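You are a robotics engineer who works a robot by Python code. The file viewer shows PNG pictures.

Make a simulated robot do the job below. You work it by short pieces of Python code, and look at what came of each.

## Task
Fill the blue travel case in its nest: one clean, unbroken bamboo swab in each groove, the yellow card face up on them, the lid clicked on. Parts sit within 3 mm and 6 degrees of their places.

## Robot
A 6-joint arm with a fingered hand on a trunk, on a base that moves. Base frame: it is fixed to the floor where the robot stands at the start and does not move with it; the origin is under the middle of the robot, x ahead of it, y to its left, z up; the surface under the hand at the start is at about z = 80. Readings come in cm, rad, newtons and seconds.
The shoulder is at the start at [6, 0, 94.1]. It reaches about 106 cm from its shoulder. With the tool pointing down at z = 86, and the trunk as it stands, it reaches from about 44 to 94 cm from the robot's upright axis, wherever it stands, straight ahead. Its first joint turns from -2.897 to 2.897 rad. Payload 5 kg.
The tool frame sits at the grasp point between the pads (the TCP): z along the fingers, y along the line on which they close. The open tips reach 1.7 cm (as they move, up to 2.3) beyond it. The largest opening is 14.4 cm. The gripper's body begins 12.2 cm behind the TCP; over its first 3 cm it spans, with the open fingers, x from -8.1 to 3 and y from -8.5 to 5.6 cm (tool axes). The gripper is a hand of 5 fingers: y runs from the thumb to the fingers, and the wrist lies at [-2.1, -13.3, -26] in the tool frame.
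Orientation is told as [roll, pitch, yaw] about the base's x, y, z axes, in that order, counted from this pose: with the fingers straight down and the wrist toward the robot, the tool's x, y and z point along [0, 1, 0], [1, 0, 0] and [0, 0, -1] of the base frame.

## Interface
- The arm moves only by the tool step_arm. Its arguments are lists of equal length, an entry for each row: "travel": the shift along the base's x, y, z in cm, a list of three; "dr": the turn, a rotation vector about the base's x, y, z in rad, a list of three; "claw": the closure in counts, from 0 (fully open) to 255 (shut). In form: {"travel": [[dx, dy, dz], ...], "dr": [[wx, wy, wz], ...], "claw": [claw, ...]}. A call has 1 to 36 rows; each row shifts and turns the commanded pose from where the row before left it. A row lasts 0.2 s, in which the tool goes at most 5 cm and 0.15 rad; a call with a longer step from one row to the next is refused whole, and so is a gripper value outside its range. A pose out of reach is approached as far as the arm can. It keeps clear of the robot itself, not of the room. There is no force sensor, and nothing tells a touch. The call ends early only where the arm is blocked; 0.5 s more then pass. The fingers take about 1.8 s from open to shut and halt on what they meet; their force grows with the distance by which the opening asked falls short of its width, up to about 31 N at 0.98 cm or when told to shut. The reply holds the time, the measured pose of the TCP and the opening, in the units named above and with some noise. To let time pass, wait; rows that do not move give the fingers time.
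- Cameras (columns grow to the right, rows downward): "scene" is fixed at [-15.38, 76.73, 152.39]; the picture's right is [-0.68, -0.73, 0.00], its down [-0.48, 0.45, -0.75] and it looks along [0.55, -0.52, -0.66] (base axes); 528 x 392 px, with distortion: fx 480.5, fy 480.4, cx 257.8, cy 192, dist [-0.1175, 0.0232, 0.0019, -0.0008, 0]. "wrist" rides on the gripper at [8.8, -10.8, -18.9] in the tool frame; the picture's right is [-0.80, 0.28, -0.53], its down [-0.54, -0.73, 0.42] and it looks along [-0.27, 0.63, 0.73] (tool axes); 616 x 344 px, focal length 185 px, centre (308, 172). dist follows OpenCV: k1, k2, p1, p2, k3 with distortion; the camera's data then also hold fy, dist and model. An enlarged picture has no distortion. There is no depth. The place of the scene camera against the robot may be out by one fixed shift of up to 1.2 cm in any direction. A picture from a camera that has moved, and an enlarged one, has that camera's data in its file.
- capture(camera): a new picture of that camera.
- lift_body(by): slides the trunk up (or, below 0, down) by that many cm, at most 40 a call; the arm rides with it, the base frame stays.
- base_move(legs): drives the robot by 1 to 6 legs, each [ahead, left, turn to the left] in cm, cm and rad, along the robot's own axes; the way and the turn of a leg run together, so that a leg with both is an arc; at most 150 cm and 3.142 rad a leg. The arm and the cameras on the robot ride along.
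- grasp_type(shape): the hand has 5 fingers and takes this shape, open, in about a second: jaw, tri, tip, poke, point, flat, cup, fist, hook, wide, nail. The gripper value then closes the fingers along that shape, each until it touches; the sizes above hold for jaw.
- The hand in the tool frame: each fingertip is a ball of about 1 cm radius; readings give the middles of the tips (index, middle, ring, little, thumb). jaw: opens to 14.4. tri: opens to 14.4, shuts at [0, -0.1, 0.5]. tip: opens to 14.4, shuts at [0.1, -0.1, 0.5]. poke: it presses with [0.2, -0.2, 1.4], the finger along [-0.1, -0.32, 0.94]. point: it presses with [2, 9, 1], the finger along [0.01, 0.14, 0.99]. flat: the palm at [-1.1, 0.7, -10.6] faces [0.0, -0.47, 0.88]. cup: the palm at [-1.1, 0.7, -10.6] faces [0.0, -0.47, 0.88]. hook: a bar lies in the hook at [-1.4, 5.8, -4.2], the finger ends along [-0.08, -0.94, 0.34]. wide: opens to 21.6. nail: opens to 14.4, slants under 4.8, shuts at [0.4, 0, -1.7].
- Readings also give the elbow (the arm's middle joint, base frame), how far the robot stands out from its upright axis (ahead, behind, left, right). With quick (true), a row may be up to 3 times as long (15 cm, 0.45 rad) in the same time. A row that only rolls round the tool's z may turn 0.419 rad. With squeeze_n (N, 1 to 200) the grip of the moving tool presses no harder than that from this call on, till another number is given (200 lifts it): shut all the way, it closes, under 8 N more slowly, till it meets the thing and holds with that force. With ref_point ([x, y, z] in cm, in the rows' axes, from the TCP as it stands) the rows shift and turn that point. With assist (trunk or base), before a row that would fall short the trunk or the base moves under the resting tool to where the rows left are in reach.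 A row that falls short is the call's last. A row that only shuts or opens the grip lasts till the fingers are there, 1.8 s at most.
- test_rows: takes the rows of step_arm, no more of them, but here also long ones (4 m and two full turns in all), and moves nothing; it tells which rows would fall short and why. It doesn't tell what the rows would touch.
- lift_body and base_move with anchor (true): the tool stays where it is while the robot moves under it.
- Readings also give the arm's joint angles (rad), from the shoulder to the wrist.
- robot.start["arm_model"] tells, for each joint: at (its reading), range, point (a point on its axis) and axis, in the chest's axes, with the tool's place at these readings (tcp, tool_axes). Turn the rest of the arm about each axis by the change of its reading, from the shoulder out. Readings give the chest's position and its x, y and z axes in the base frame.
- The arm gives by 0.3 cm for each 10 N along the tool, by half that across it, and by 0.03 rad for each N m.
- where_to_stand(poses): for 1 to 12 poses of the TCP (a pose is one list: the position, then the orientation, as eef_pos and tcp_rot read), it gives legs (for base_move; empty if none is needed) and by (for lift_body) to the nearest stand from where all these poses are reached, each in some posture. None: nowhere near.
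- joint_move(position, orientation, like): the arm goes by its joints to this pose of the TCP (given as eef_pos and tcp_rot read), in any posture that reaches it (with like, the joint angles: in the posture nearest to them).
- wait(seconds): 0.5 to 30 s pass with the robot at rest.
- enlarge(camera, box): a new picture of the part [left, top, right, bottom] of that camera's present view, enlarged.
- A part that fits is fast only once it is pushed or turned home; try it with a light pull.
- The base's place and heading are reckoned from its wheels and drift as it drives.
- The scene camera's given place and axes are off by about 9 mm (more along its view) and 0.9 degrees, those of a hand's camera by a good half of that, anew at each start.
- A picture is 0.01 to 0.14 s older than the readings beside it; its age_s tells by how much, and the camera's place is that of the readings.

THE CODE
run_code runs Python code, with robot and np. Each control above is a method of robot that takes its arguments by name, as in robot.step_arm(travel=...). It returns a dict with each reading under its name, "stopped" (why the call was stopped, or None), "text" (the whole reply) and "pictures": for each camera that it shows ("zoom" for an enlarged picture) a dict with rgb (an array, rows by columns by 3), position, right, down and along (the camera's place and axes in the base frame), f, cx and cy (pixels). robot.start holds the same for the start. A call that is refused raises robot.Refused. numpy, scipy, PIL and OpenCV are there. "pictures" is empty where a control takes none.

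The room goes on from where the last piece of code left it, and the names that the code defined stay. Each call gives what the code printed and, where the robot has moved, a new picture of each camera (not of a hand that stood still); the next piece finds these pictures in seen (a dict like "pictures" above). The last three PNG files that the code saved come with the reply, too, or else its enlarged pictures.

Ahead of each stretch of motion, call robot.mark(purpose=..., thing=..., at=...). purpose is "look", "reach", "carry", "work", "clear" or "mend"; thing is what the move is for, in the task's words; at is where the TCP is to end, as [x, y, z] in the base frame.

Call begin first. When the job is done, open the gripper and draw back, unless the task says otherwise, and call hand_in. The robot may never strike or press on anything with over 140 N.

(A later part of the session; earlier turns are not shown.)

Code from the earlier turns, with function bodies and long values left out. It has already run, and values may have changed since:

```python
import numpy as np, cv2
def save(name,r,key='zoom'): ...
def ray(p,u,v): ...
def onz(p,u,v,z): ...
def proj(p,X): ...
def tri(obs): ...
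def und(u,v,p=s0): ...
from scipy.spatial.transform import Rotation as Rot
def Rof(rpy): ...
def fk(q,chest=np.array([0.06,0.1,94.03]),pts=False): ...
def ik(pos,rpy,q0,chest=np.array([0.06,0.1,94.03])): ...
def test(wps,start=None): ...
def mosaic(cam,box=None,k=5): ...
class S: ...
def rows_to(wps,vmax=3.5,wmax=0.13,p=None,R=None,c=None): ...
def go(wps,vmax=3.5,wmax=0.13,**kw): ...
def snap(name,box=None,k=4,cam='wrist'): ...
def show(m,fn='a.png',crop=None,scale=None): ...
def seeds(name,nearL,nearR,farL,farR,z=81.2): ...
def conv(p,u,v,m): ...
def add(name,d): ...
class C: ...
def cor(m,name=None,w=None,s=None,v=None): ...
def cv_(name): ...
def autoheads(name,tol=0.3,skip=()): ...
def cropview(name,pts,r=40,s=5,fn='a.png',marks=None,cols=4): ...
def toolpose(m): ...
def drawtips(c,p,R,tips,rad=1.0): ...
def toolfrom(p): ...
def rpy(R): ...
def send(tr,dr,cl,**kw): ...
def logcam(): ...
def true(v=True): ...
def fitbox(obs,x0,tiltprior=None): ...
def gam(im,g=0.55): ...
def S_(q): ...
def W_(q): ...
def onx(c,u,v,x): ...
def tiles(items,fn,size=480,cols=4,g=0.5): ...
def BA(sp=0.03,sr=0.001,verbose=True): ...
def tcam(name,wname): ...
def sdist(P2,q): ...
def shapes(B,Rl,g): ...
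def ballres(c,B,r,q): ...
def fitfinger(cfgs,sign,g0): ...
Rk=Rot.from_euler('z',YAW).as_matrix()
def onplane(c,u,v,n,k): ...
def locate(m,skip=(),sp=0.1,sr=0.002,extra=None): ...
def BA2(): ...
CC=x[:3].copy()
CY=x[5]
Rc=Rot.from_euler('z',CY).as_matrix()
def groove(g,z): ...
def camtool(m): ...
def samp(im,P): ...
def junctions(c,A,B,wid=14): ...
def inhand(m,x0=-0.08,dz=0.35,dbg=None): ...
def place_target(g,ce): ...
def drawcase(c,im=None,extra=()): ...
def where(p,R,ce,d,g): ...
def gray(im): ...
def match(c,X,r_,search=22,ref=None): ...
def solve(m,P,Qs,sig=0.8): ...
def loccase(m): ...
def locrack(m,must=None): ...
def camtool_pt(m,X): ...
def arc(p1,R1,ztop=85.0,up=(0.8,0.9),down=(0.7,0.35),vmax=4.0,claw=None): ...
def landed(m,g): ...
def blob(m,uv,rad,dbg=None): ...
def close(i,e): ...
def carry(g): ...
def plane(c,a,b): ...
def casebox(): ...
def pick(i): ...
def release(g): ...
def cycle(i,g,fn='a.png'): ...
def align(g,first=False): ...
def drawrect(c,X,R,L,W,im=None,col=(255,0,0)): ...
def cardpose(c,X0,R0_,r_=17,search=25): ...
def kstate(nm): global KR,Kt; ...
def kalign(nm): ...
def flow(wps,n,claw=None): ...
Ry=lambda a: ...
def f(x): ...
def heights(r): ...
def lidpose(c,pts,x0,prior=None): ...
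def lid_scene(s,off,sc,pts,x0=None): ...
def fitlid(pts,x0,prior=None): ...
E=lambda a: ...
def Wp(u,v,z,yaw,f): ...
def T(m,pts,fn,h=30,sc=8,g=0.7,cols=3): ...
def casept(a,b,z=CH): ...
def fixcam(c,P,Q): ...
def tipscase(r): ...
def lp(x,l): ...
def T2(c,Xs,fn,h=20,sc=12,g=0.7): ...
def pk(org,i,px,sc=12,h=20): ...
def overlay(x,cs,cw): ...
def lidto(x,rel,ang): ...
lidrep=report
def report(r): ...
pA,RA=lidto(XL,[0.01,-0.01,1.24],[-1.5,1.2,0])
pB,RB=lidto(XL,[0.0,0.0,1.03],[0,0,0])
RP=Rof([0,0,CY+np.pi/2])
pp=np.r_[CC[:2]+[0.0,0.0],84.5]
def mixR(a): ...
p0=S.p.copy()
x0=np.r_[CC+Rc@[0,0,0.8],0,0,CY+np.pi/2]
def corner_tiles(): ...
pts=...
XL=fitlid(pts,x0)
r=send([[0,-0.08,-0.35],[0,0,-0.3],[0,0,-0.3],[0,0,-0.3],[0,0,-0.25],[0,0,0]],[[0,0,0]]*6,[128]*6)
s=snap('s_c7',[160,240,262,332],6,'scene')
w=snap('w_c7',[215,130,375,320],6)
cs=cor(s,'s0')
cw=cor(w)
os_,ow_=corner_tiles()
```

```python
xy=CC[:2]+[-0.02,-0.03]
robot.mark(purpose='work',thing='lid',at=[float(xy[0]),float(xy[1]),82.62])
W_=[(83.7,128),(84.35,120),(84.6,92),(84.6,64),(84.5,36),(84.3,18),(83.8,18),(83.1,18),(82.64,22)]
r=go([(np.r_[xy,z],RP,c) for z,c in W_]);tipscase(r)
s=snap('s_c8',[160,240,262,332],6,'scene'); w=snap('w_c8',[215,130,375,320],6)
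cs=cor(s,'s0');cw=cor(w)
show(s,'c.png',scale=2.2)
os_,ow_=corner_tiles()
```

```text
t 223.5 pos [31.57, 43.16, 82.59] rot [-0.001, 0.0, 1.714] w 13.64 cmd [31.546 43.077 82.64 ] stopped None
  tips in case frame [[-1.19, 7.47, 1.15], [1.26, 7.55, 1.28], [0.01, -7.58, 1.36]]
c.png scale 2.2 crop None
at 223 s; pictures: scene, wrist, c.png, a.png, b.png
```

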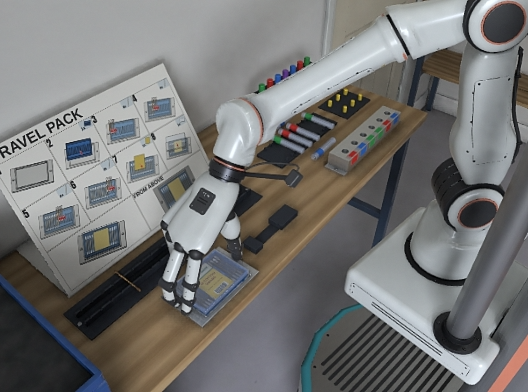

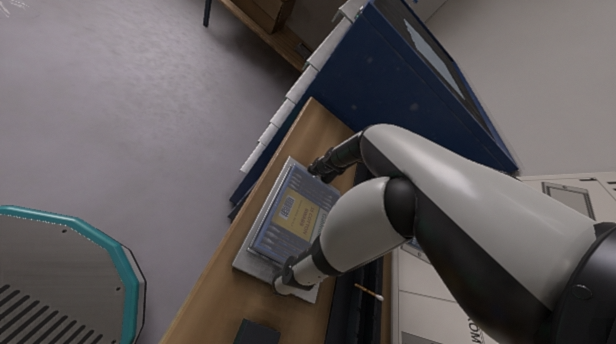

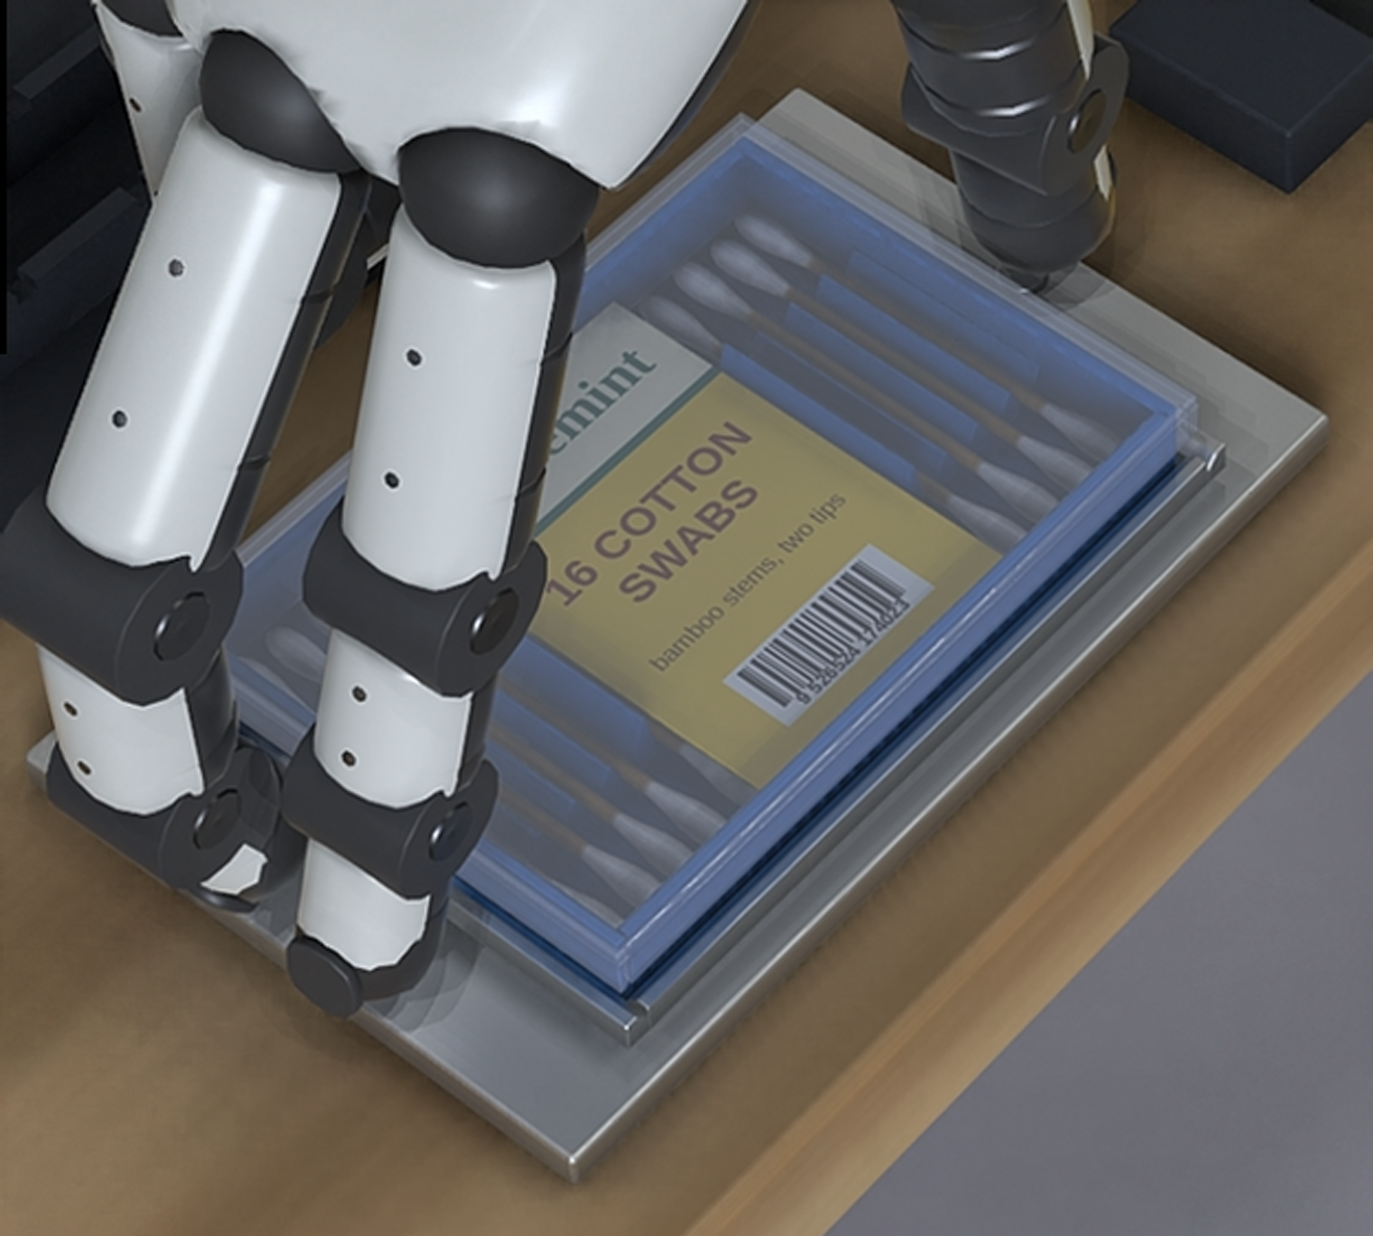

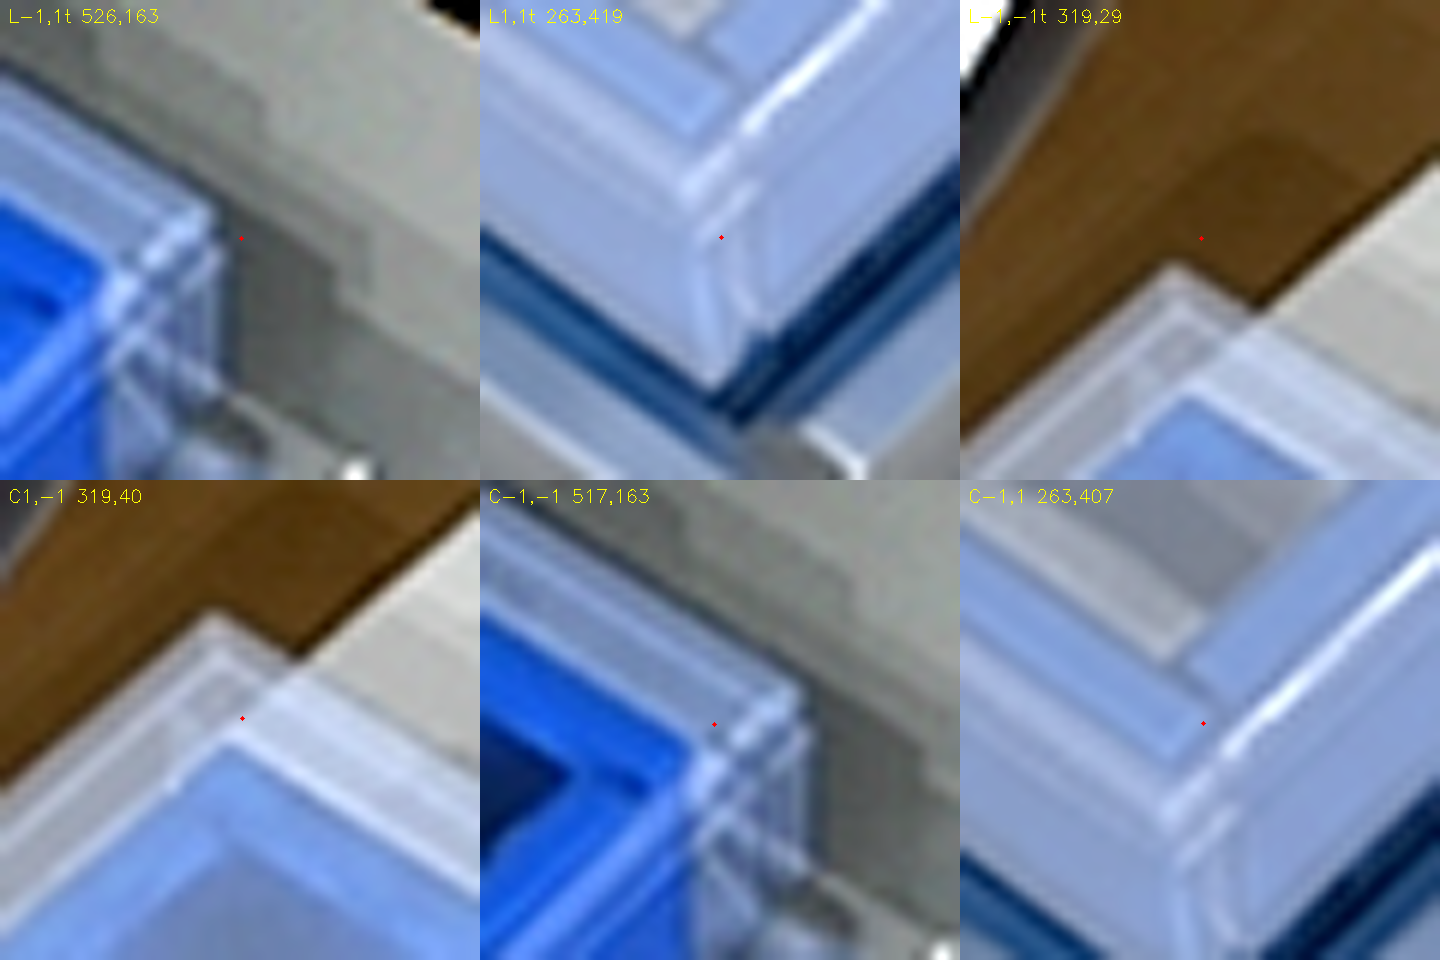

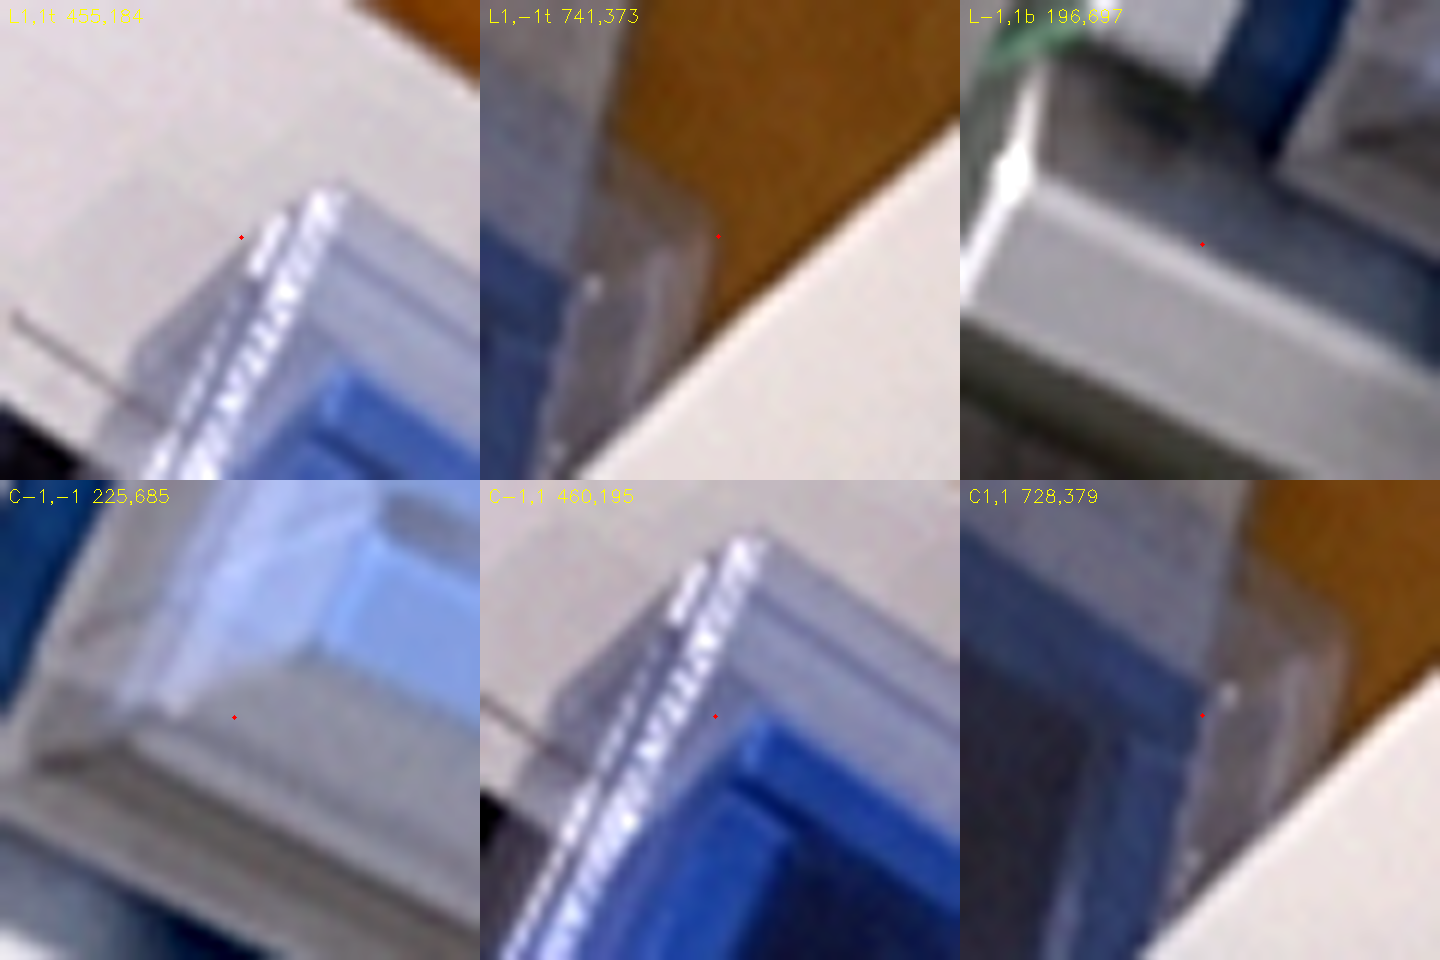

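```python
r=send([[0,0,0],[0,0,0],[0,0,0.15],[0,0,0.17]],[[0,0,0]]*4,[54]*4,squeeze_n=6);tipscase(r)
s=snap('s_c9',[160,240,262,332],6,'scene'); w=snap('w_c9',[215,130,375,320],6)
cs=cor(s,'s0');cw=cor(w)
show(s,'c.png',scale=2.2)
os_,ow_=corner_tiles()
```

```text
t 225.3 pos [31.6, 43.04, 82.87] rot [-0.001, 0.0, 1.715] w 12.2 cmd [31.546 43.077 82.96 ] stopped None
  tips in case frame [[-1.14, 7.16, 1.47], [1.22, 6.83, 1.64], [0.07, -7.01, 1.68]]
c.png scale 2.2 crop None
at 225 s; pictures: scene, wrist, c.png, a.png, b.png
```

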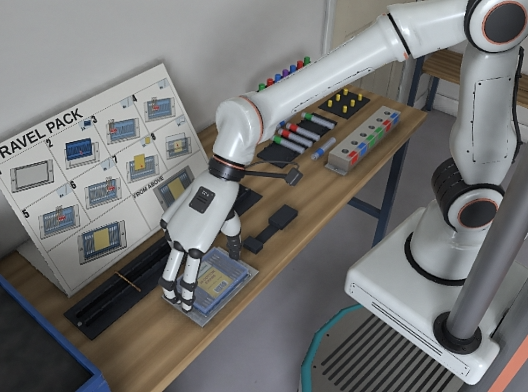

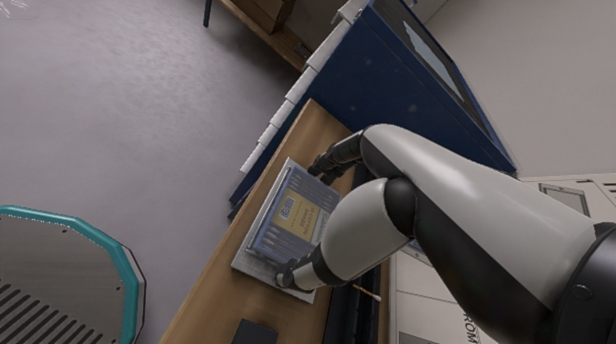

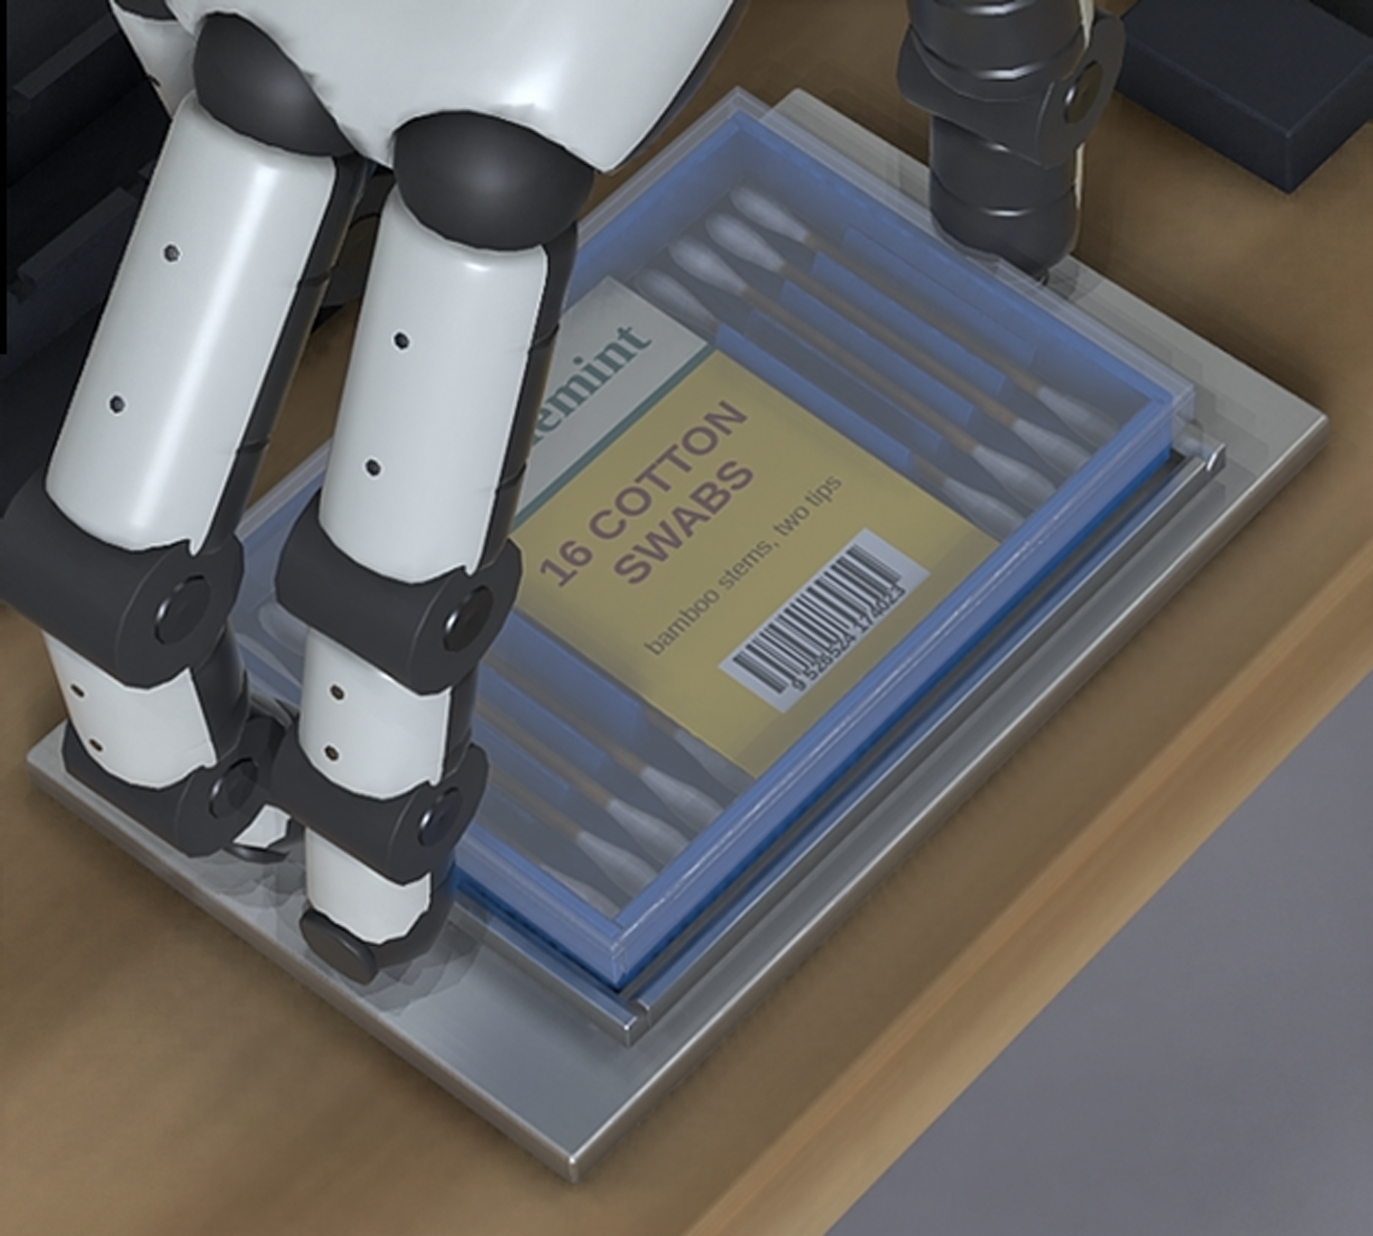

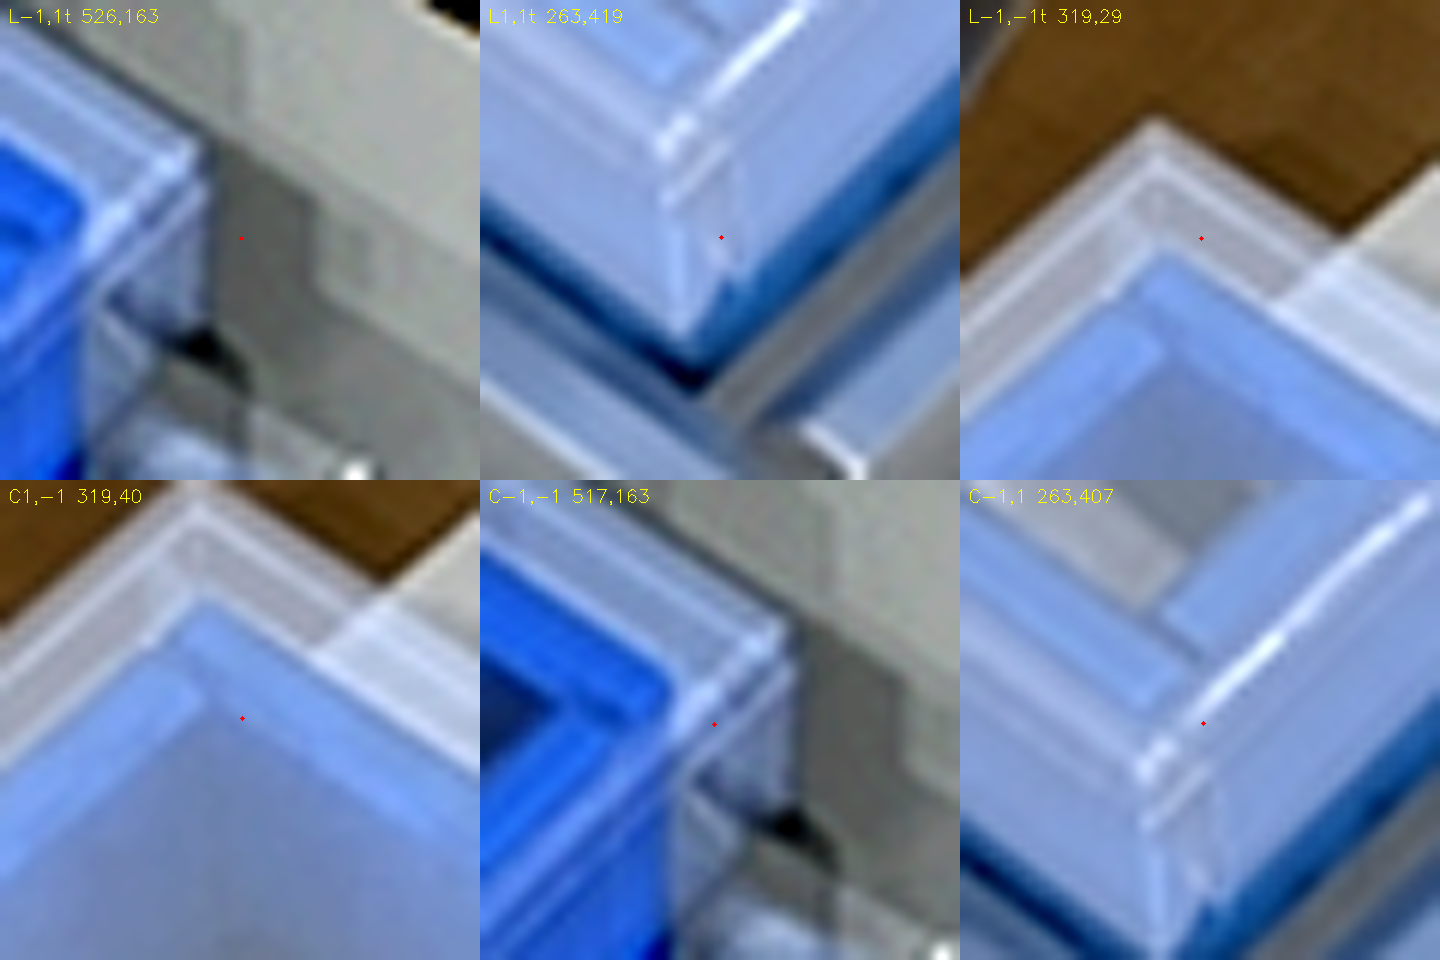

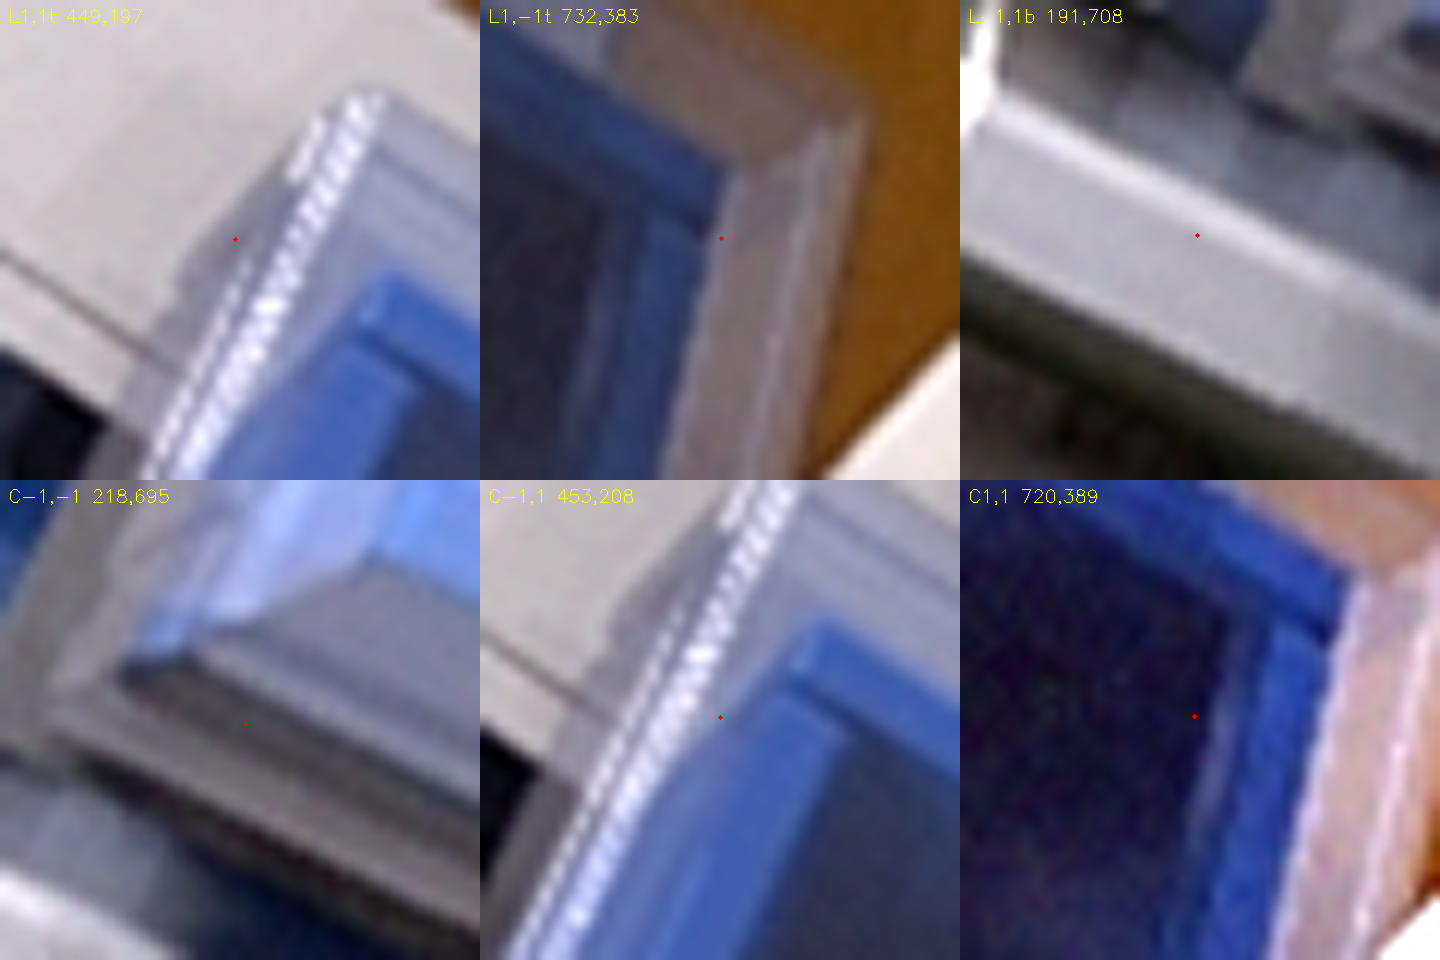

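```python
robot.mark(purpose='clear',thing='blue travel case',at=[31.5,43.0,82.6])
d1=(Rc@[-0.06,-0.08,-0.14]).tolist()
r=send([d1,[0,0,-0.2],[0,0,-0.05],[0,0,0]],[[0,0,0]]*4,[54,54,54,16]);tipscase(r)
s=snap('s_c10',[160,240,262,332],6,'scene'); w=snap('w_c10',[215,130,375,320],6)
cs=cor(s,'s0');cw=cor(w)
show(s,'c.png',scale=2.2)
os_,ow_=corner_tiles()
```

```text
t 227.4 pos [31.36, 43.0, 82.7] rot [-0.001, 0.0, 1.714] w 13.54 cmd [31.498 42.989 82.57 ] stopped None
  tips in case frame [[-1.43, 7.61, 1.36], [1.02, 7.77, 1.39], [-0.19, -7.99, 1.6]]
c.png scale 2.2 crop None
at 227 s; pictures: scene, wrist, c.png, a.png, b.png
```

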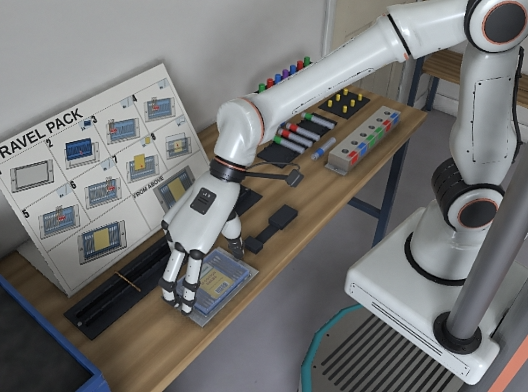

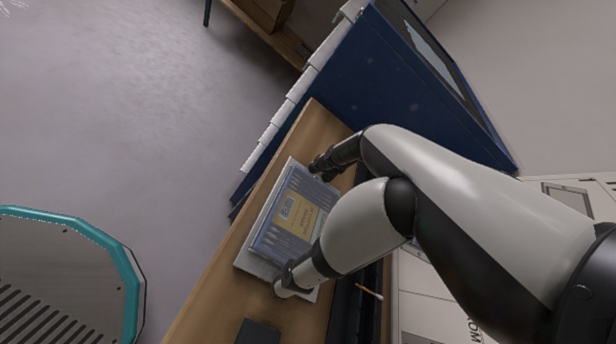

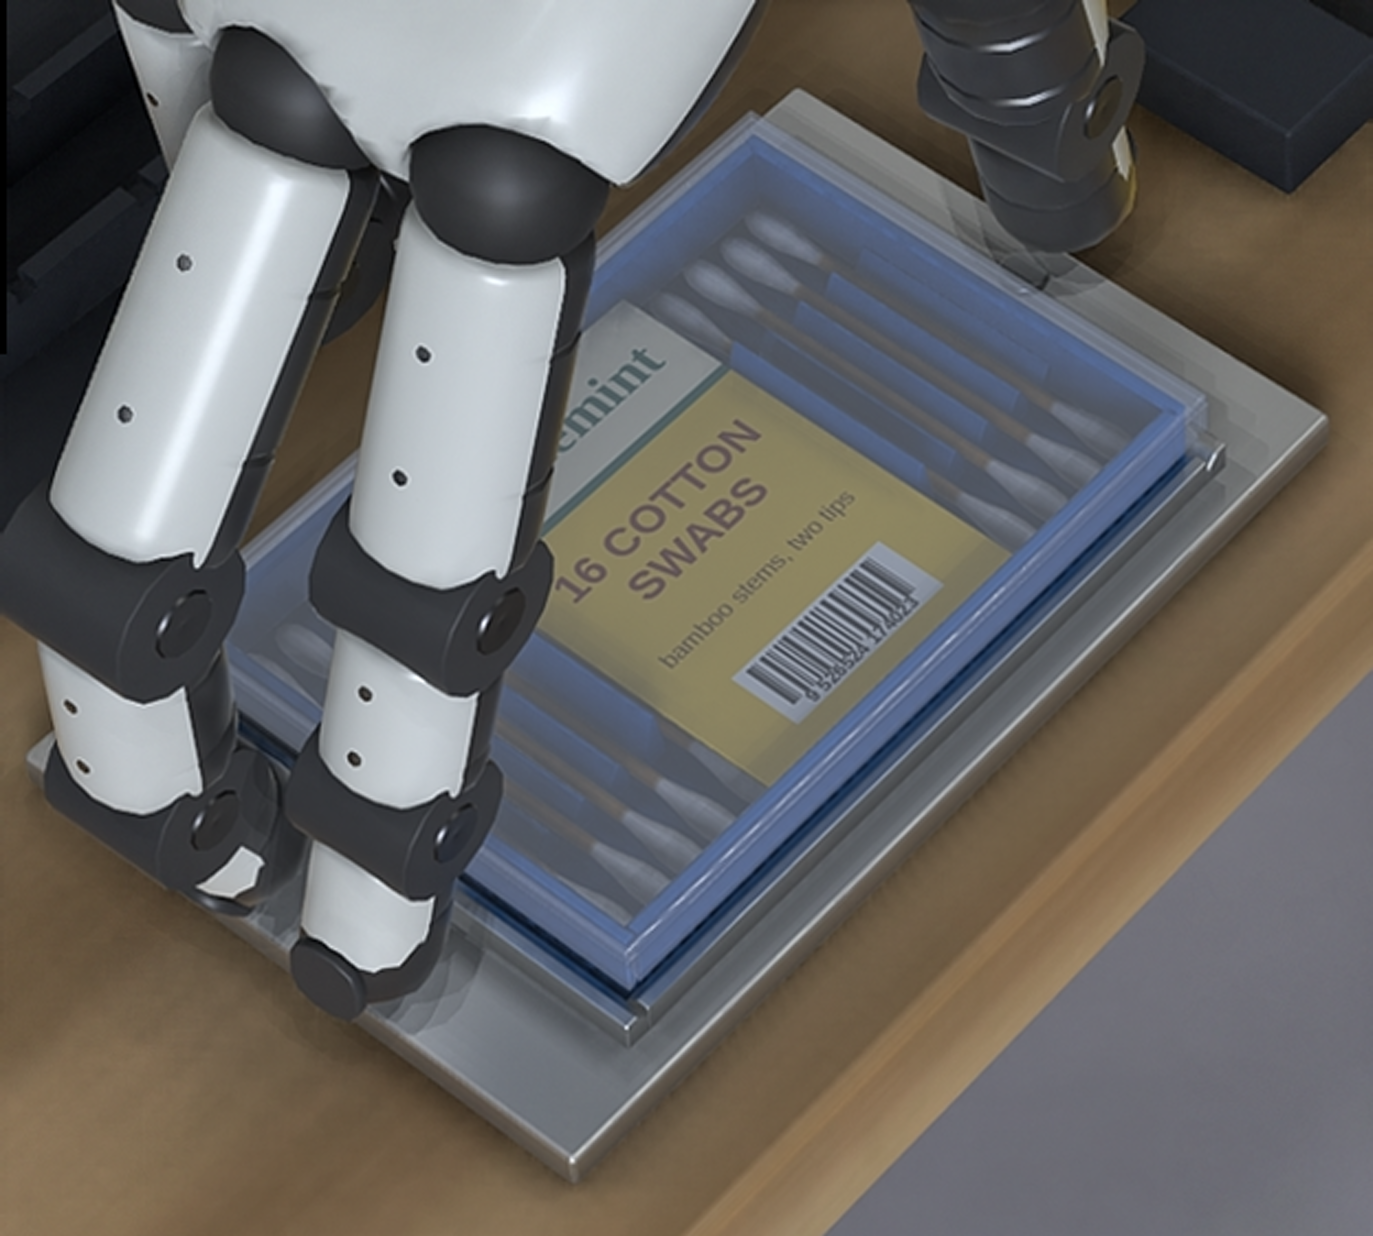

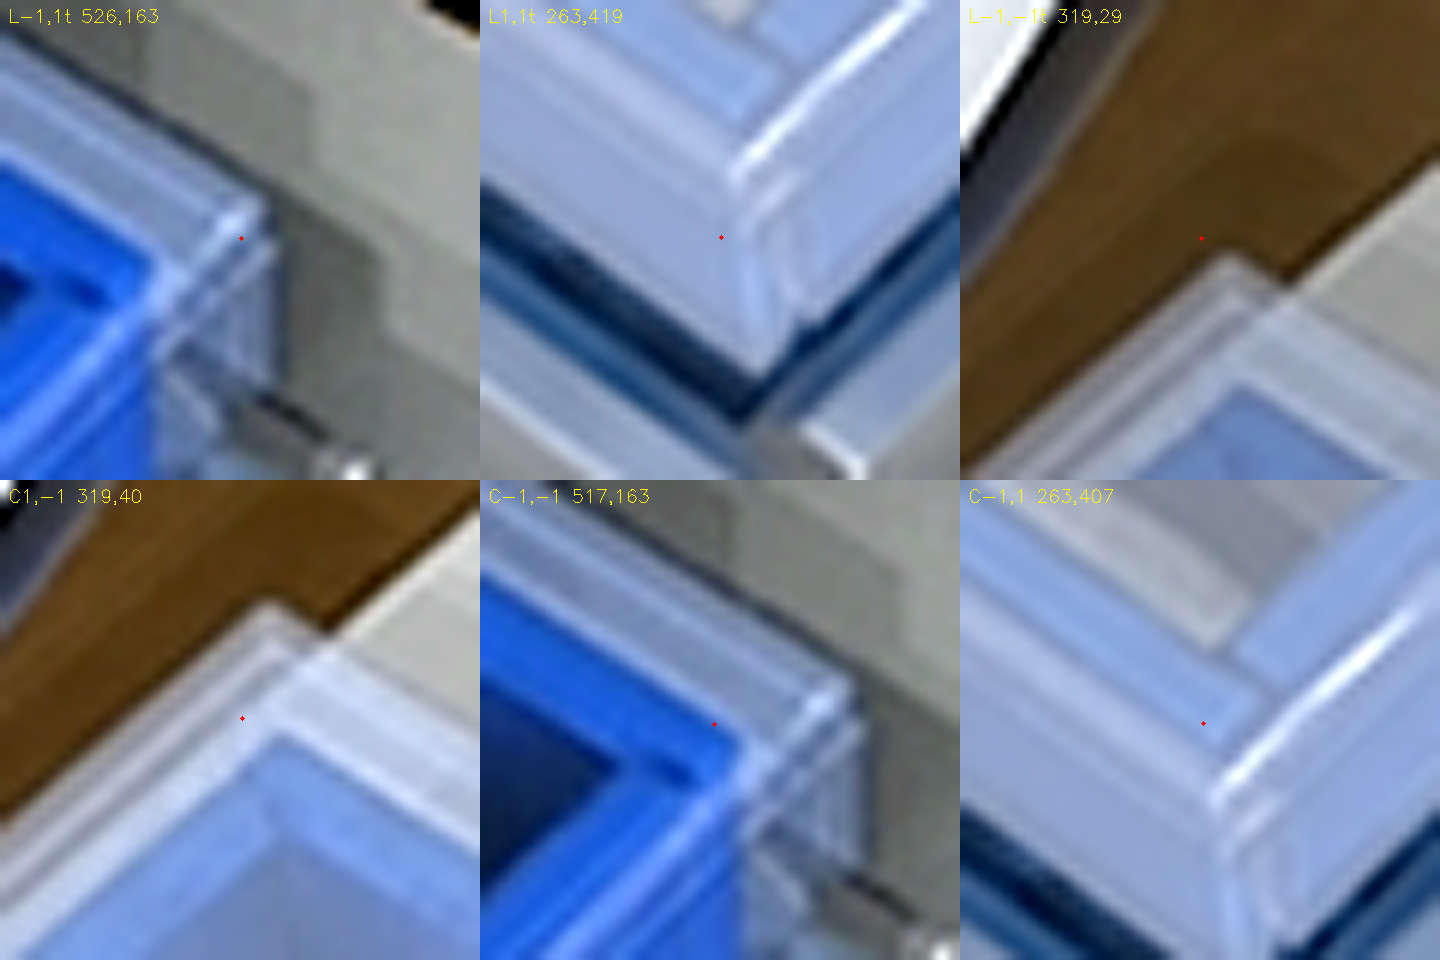

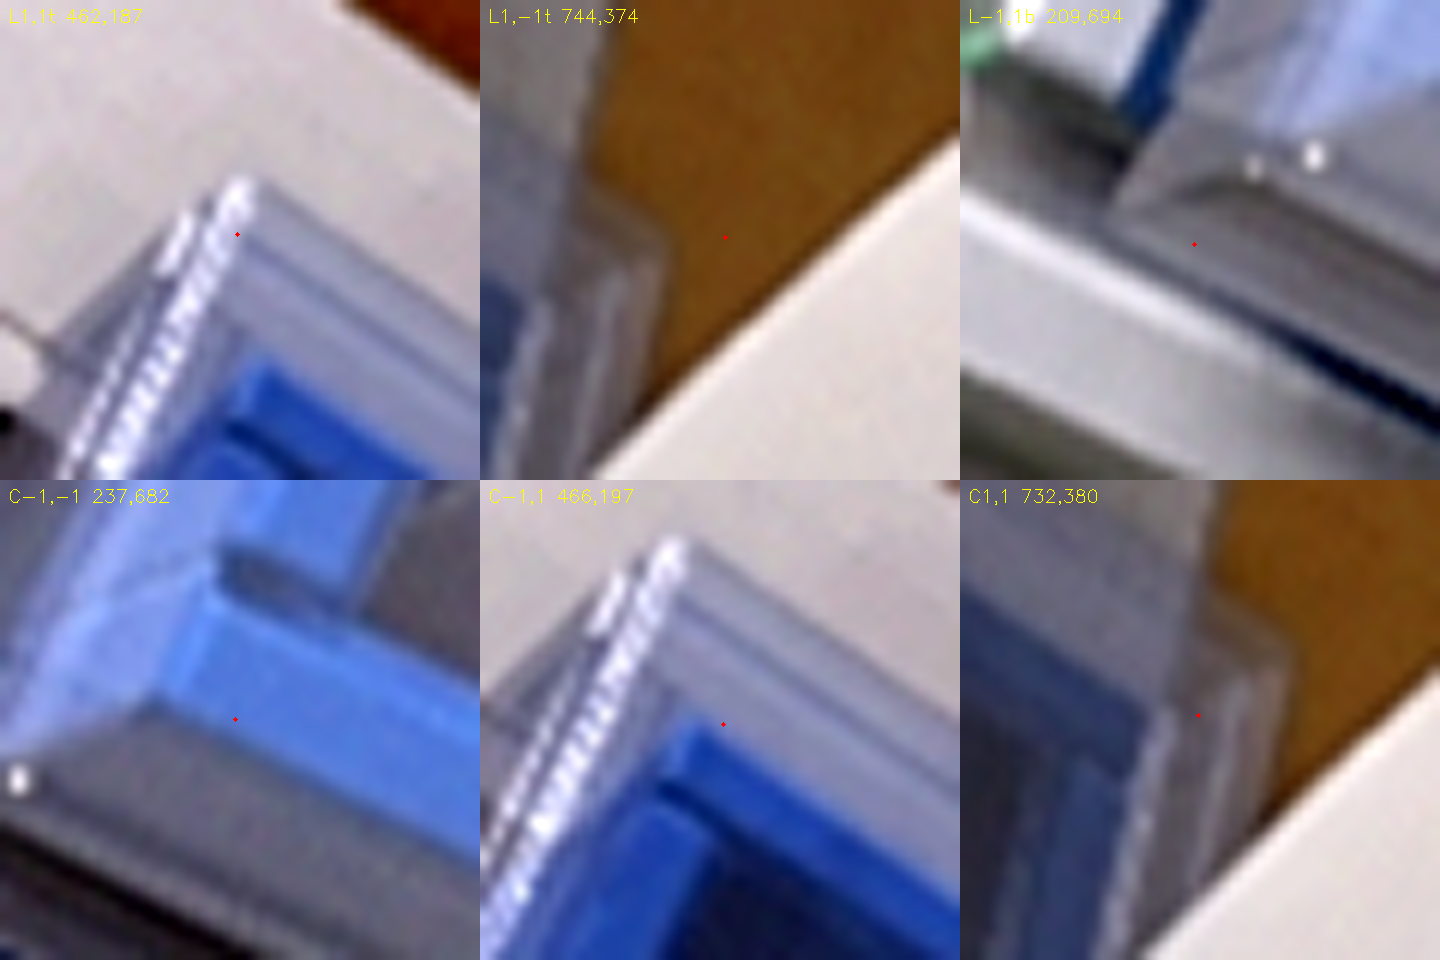

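```python
p0=S.p.copy();pe=p0+Rk@[0,-11,13]
rows=flow([(p0+[0,0,3.0],RP),(p0+Rk@[0,-3,8],RP),(pe,RP)],9,claw=0)
t=robot.test_rows(travel=rows[0],dr=rows[1],claw=rows[2])['text'];print(t)
assert 'every row is in reach' in t
robot.mark(purpose='clear',thing='blue travel case',at=pe.tolist())
r=send(*rows,squeeze_n=200)
s=snap('s_end',[160,240,262,332],6,'scene');show(s,'a.png',scale=2.2)
cw=cor(robot.capture(camera='wrist')['pictures']['wrist']);q=proj(cw,np.array([casept(a,b) for a in(-1,1) for b in(-1,1)]));print(q)
w=snap('w_end',[int(q[:,0].min()-12),int(q[:,1].min()-12),int(q[:,0].max()+12),int(q[:,1].max()+12)],6);show(gam(w['rgb'],0.75),'b.png',scale=2.2)
show(robot.capture(camera='scene')['pictures']['scene'],'c.png',scale=3)
```

```text
max step 3.18 0.0
every row is in reach
fingertips at the last pose, as now bent (base frame): [[30.6, 39.6, 95.0], [33.1, 40.1, 95.1], [36.7, 31.6, 103.7], [38.3, 31.6, 104.6], [34.2, 24.4, 95.2]]
t 229.7 pos [33.08, 32.25, 95.49] rot [-0.002, -0.001, 1.714] w 14.26 cmd [33.053 32.1   95.57 ] stopped None
a.png scale 2.2 crop None
[[261.253 199.046]
 [284.077 157.611]
 [296.852 220.067]
 [312.725 177.234]]
b.png scale 2.2 crop None
c.png scale 3 crop None
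at 230 s; pictures: scene, wrist, a.png, b.png, c.png
```

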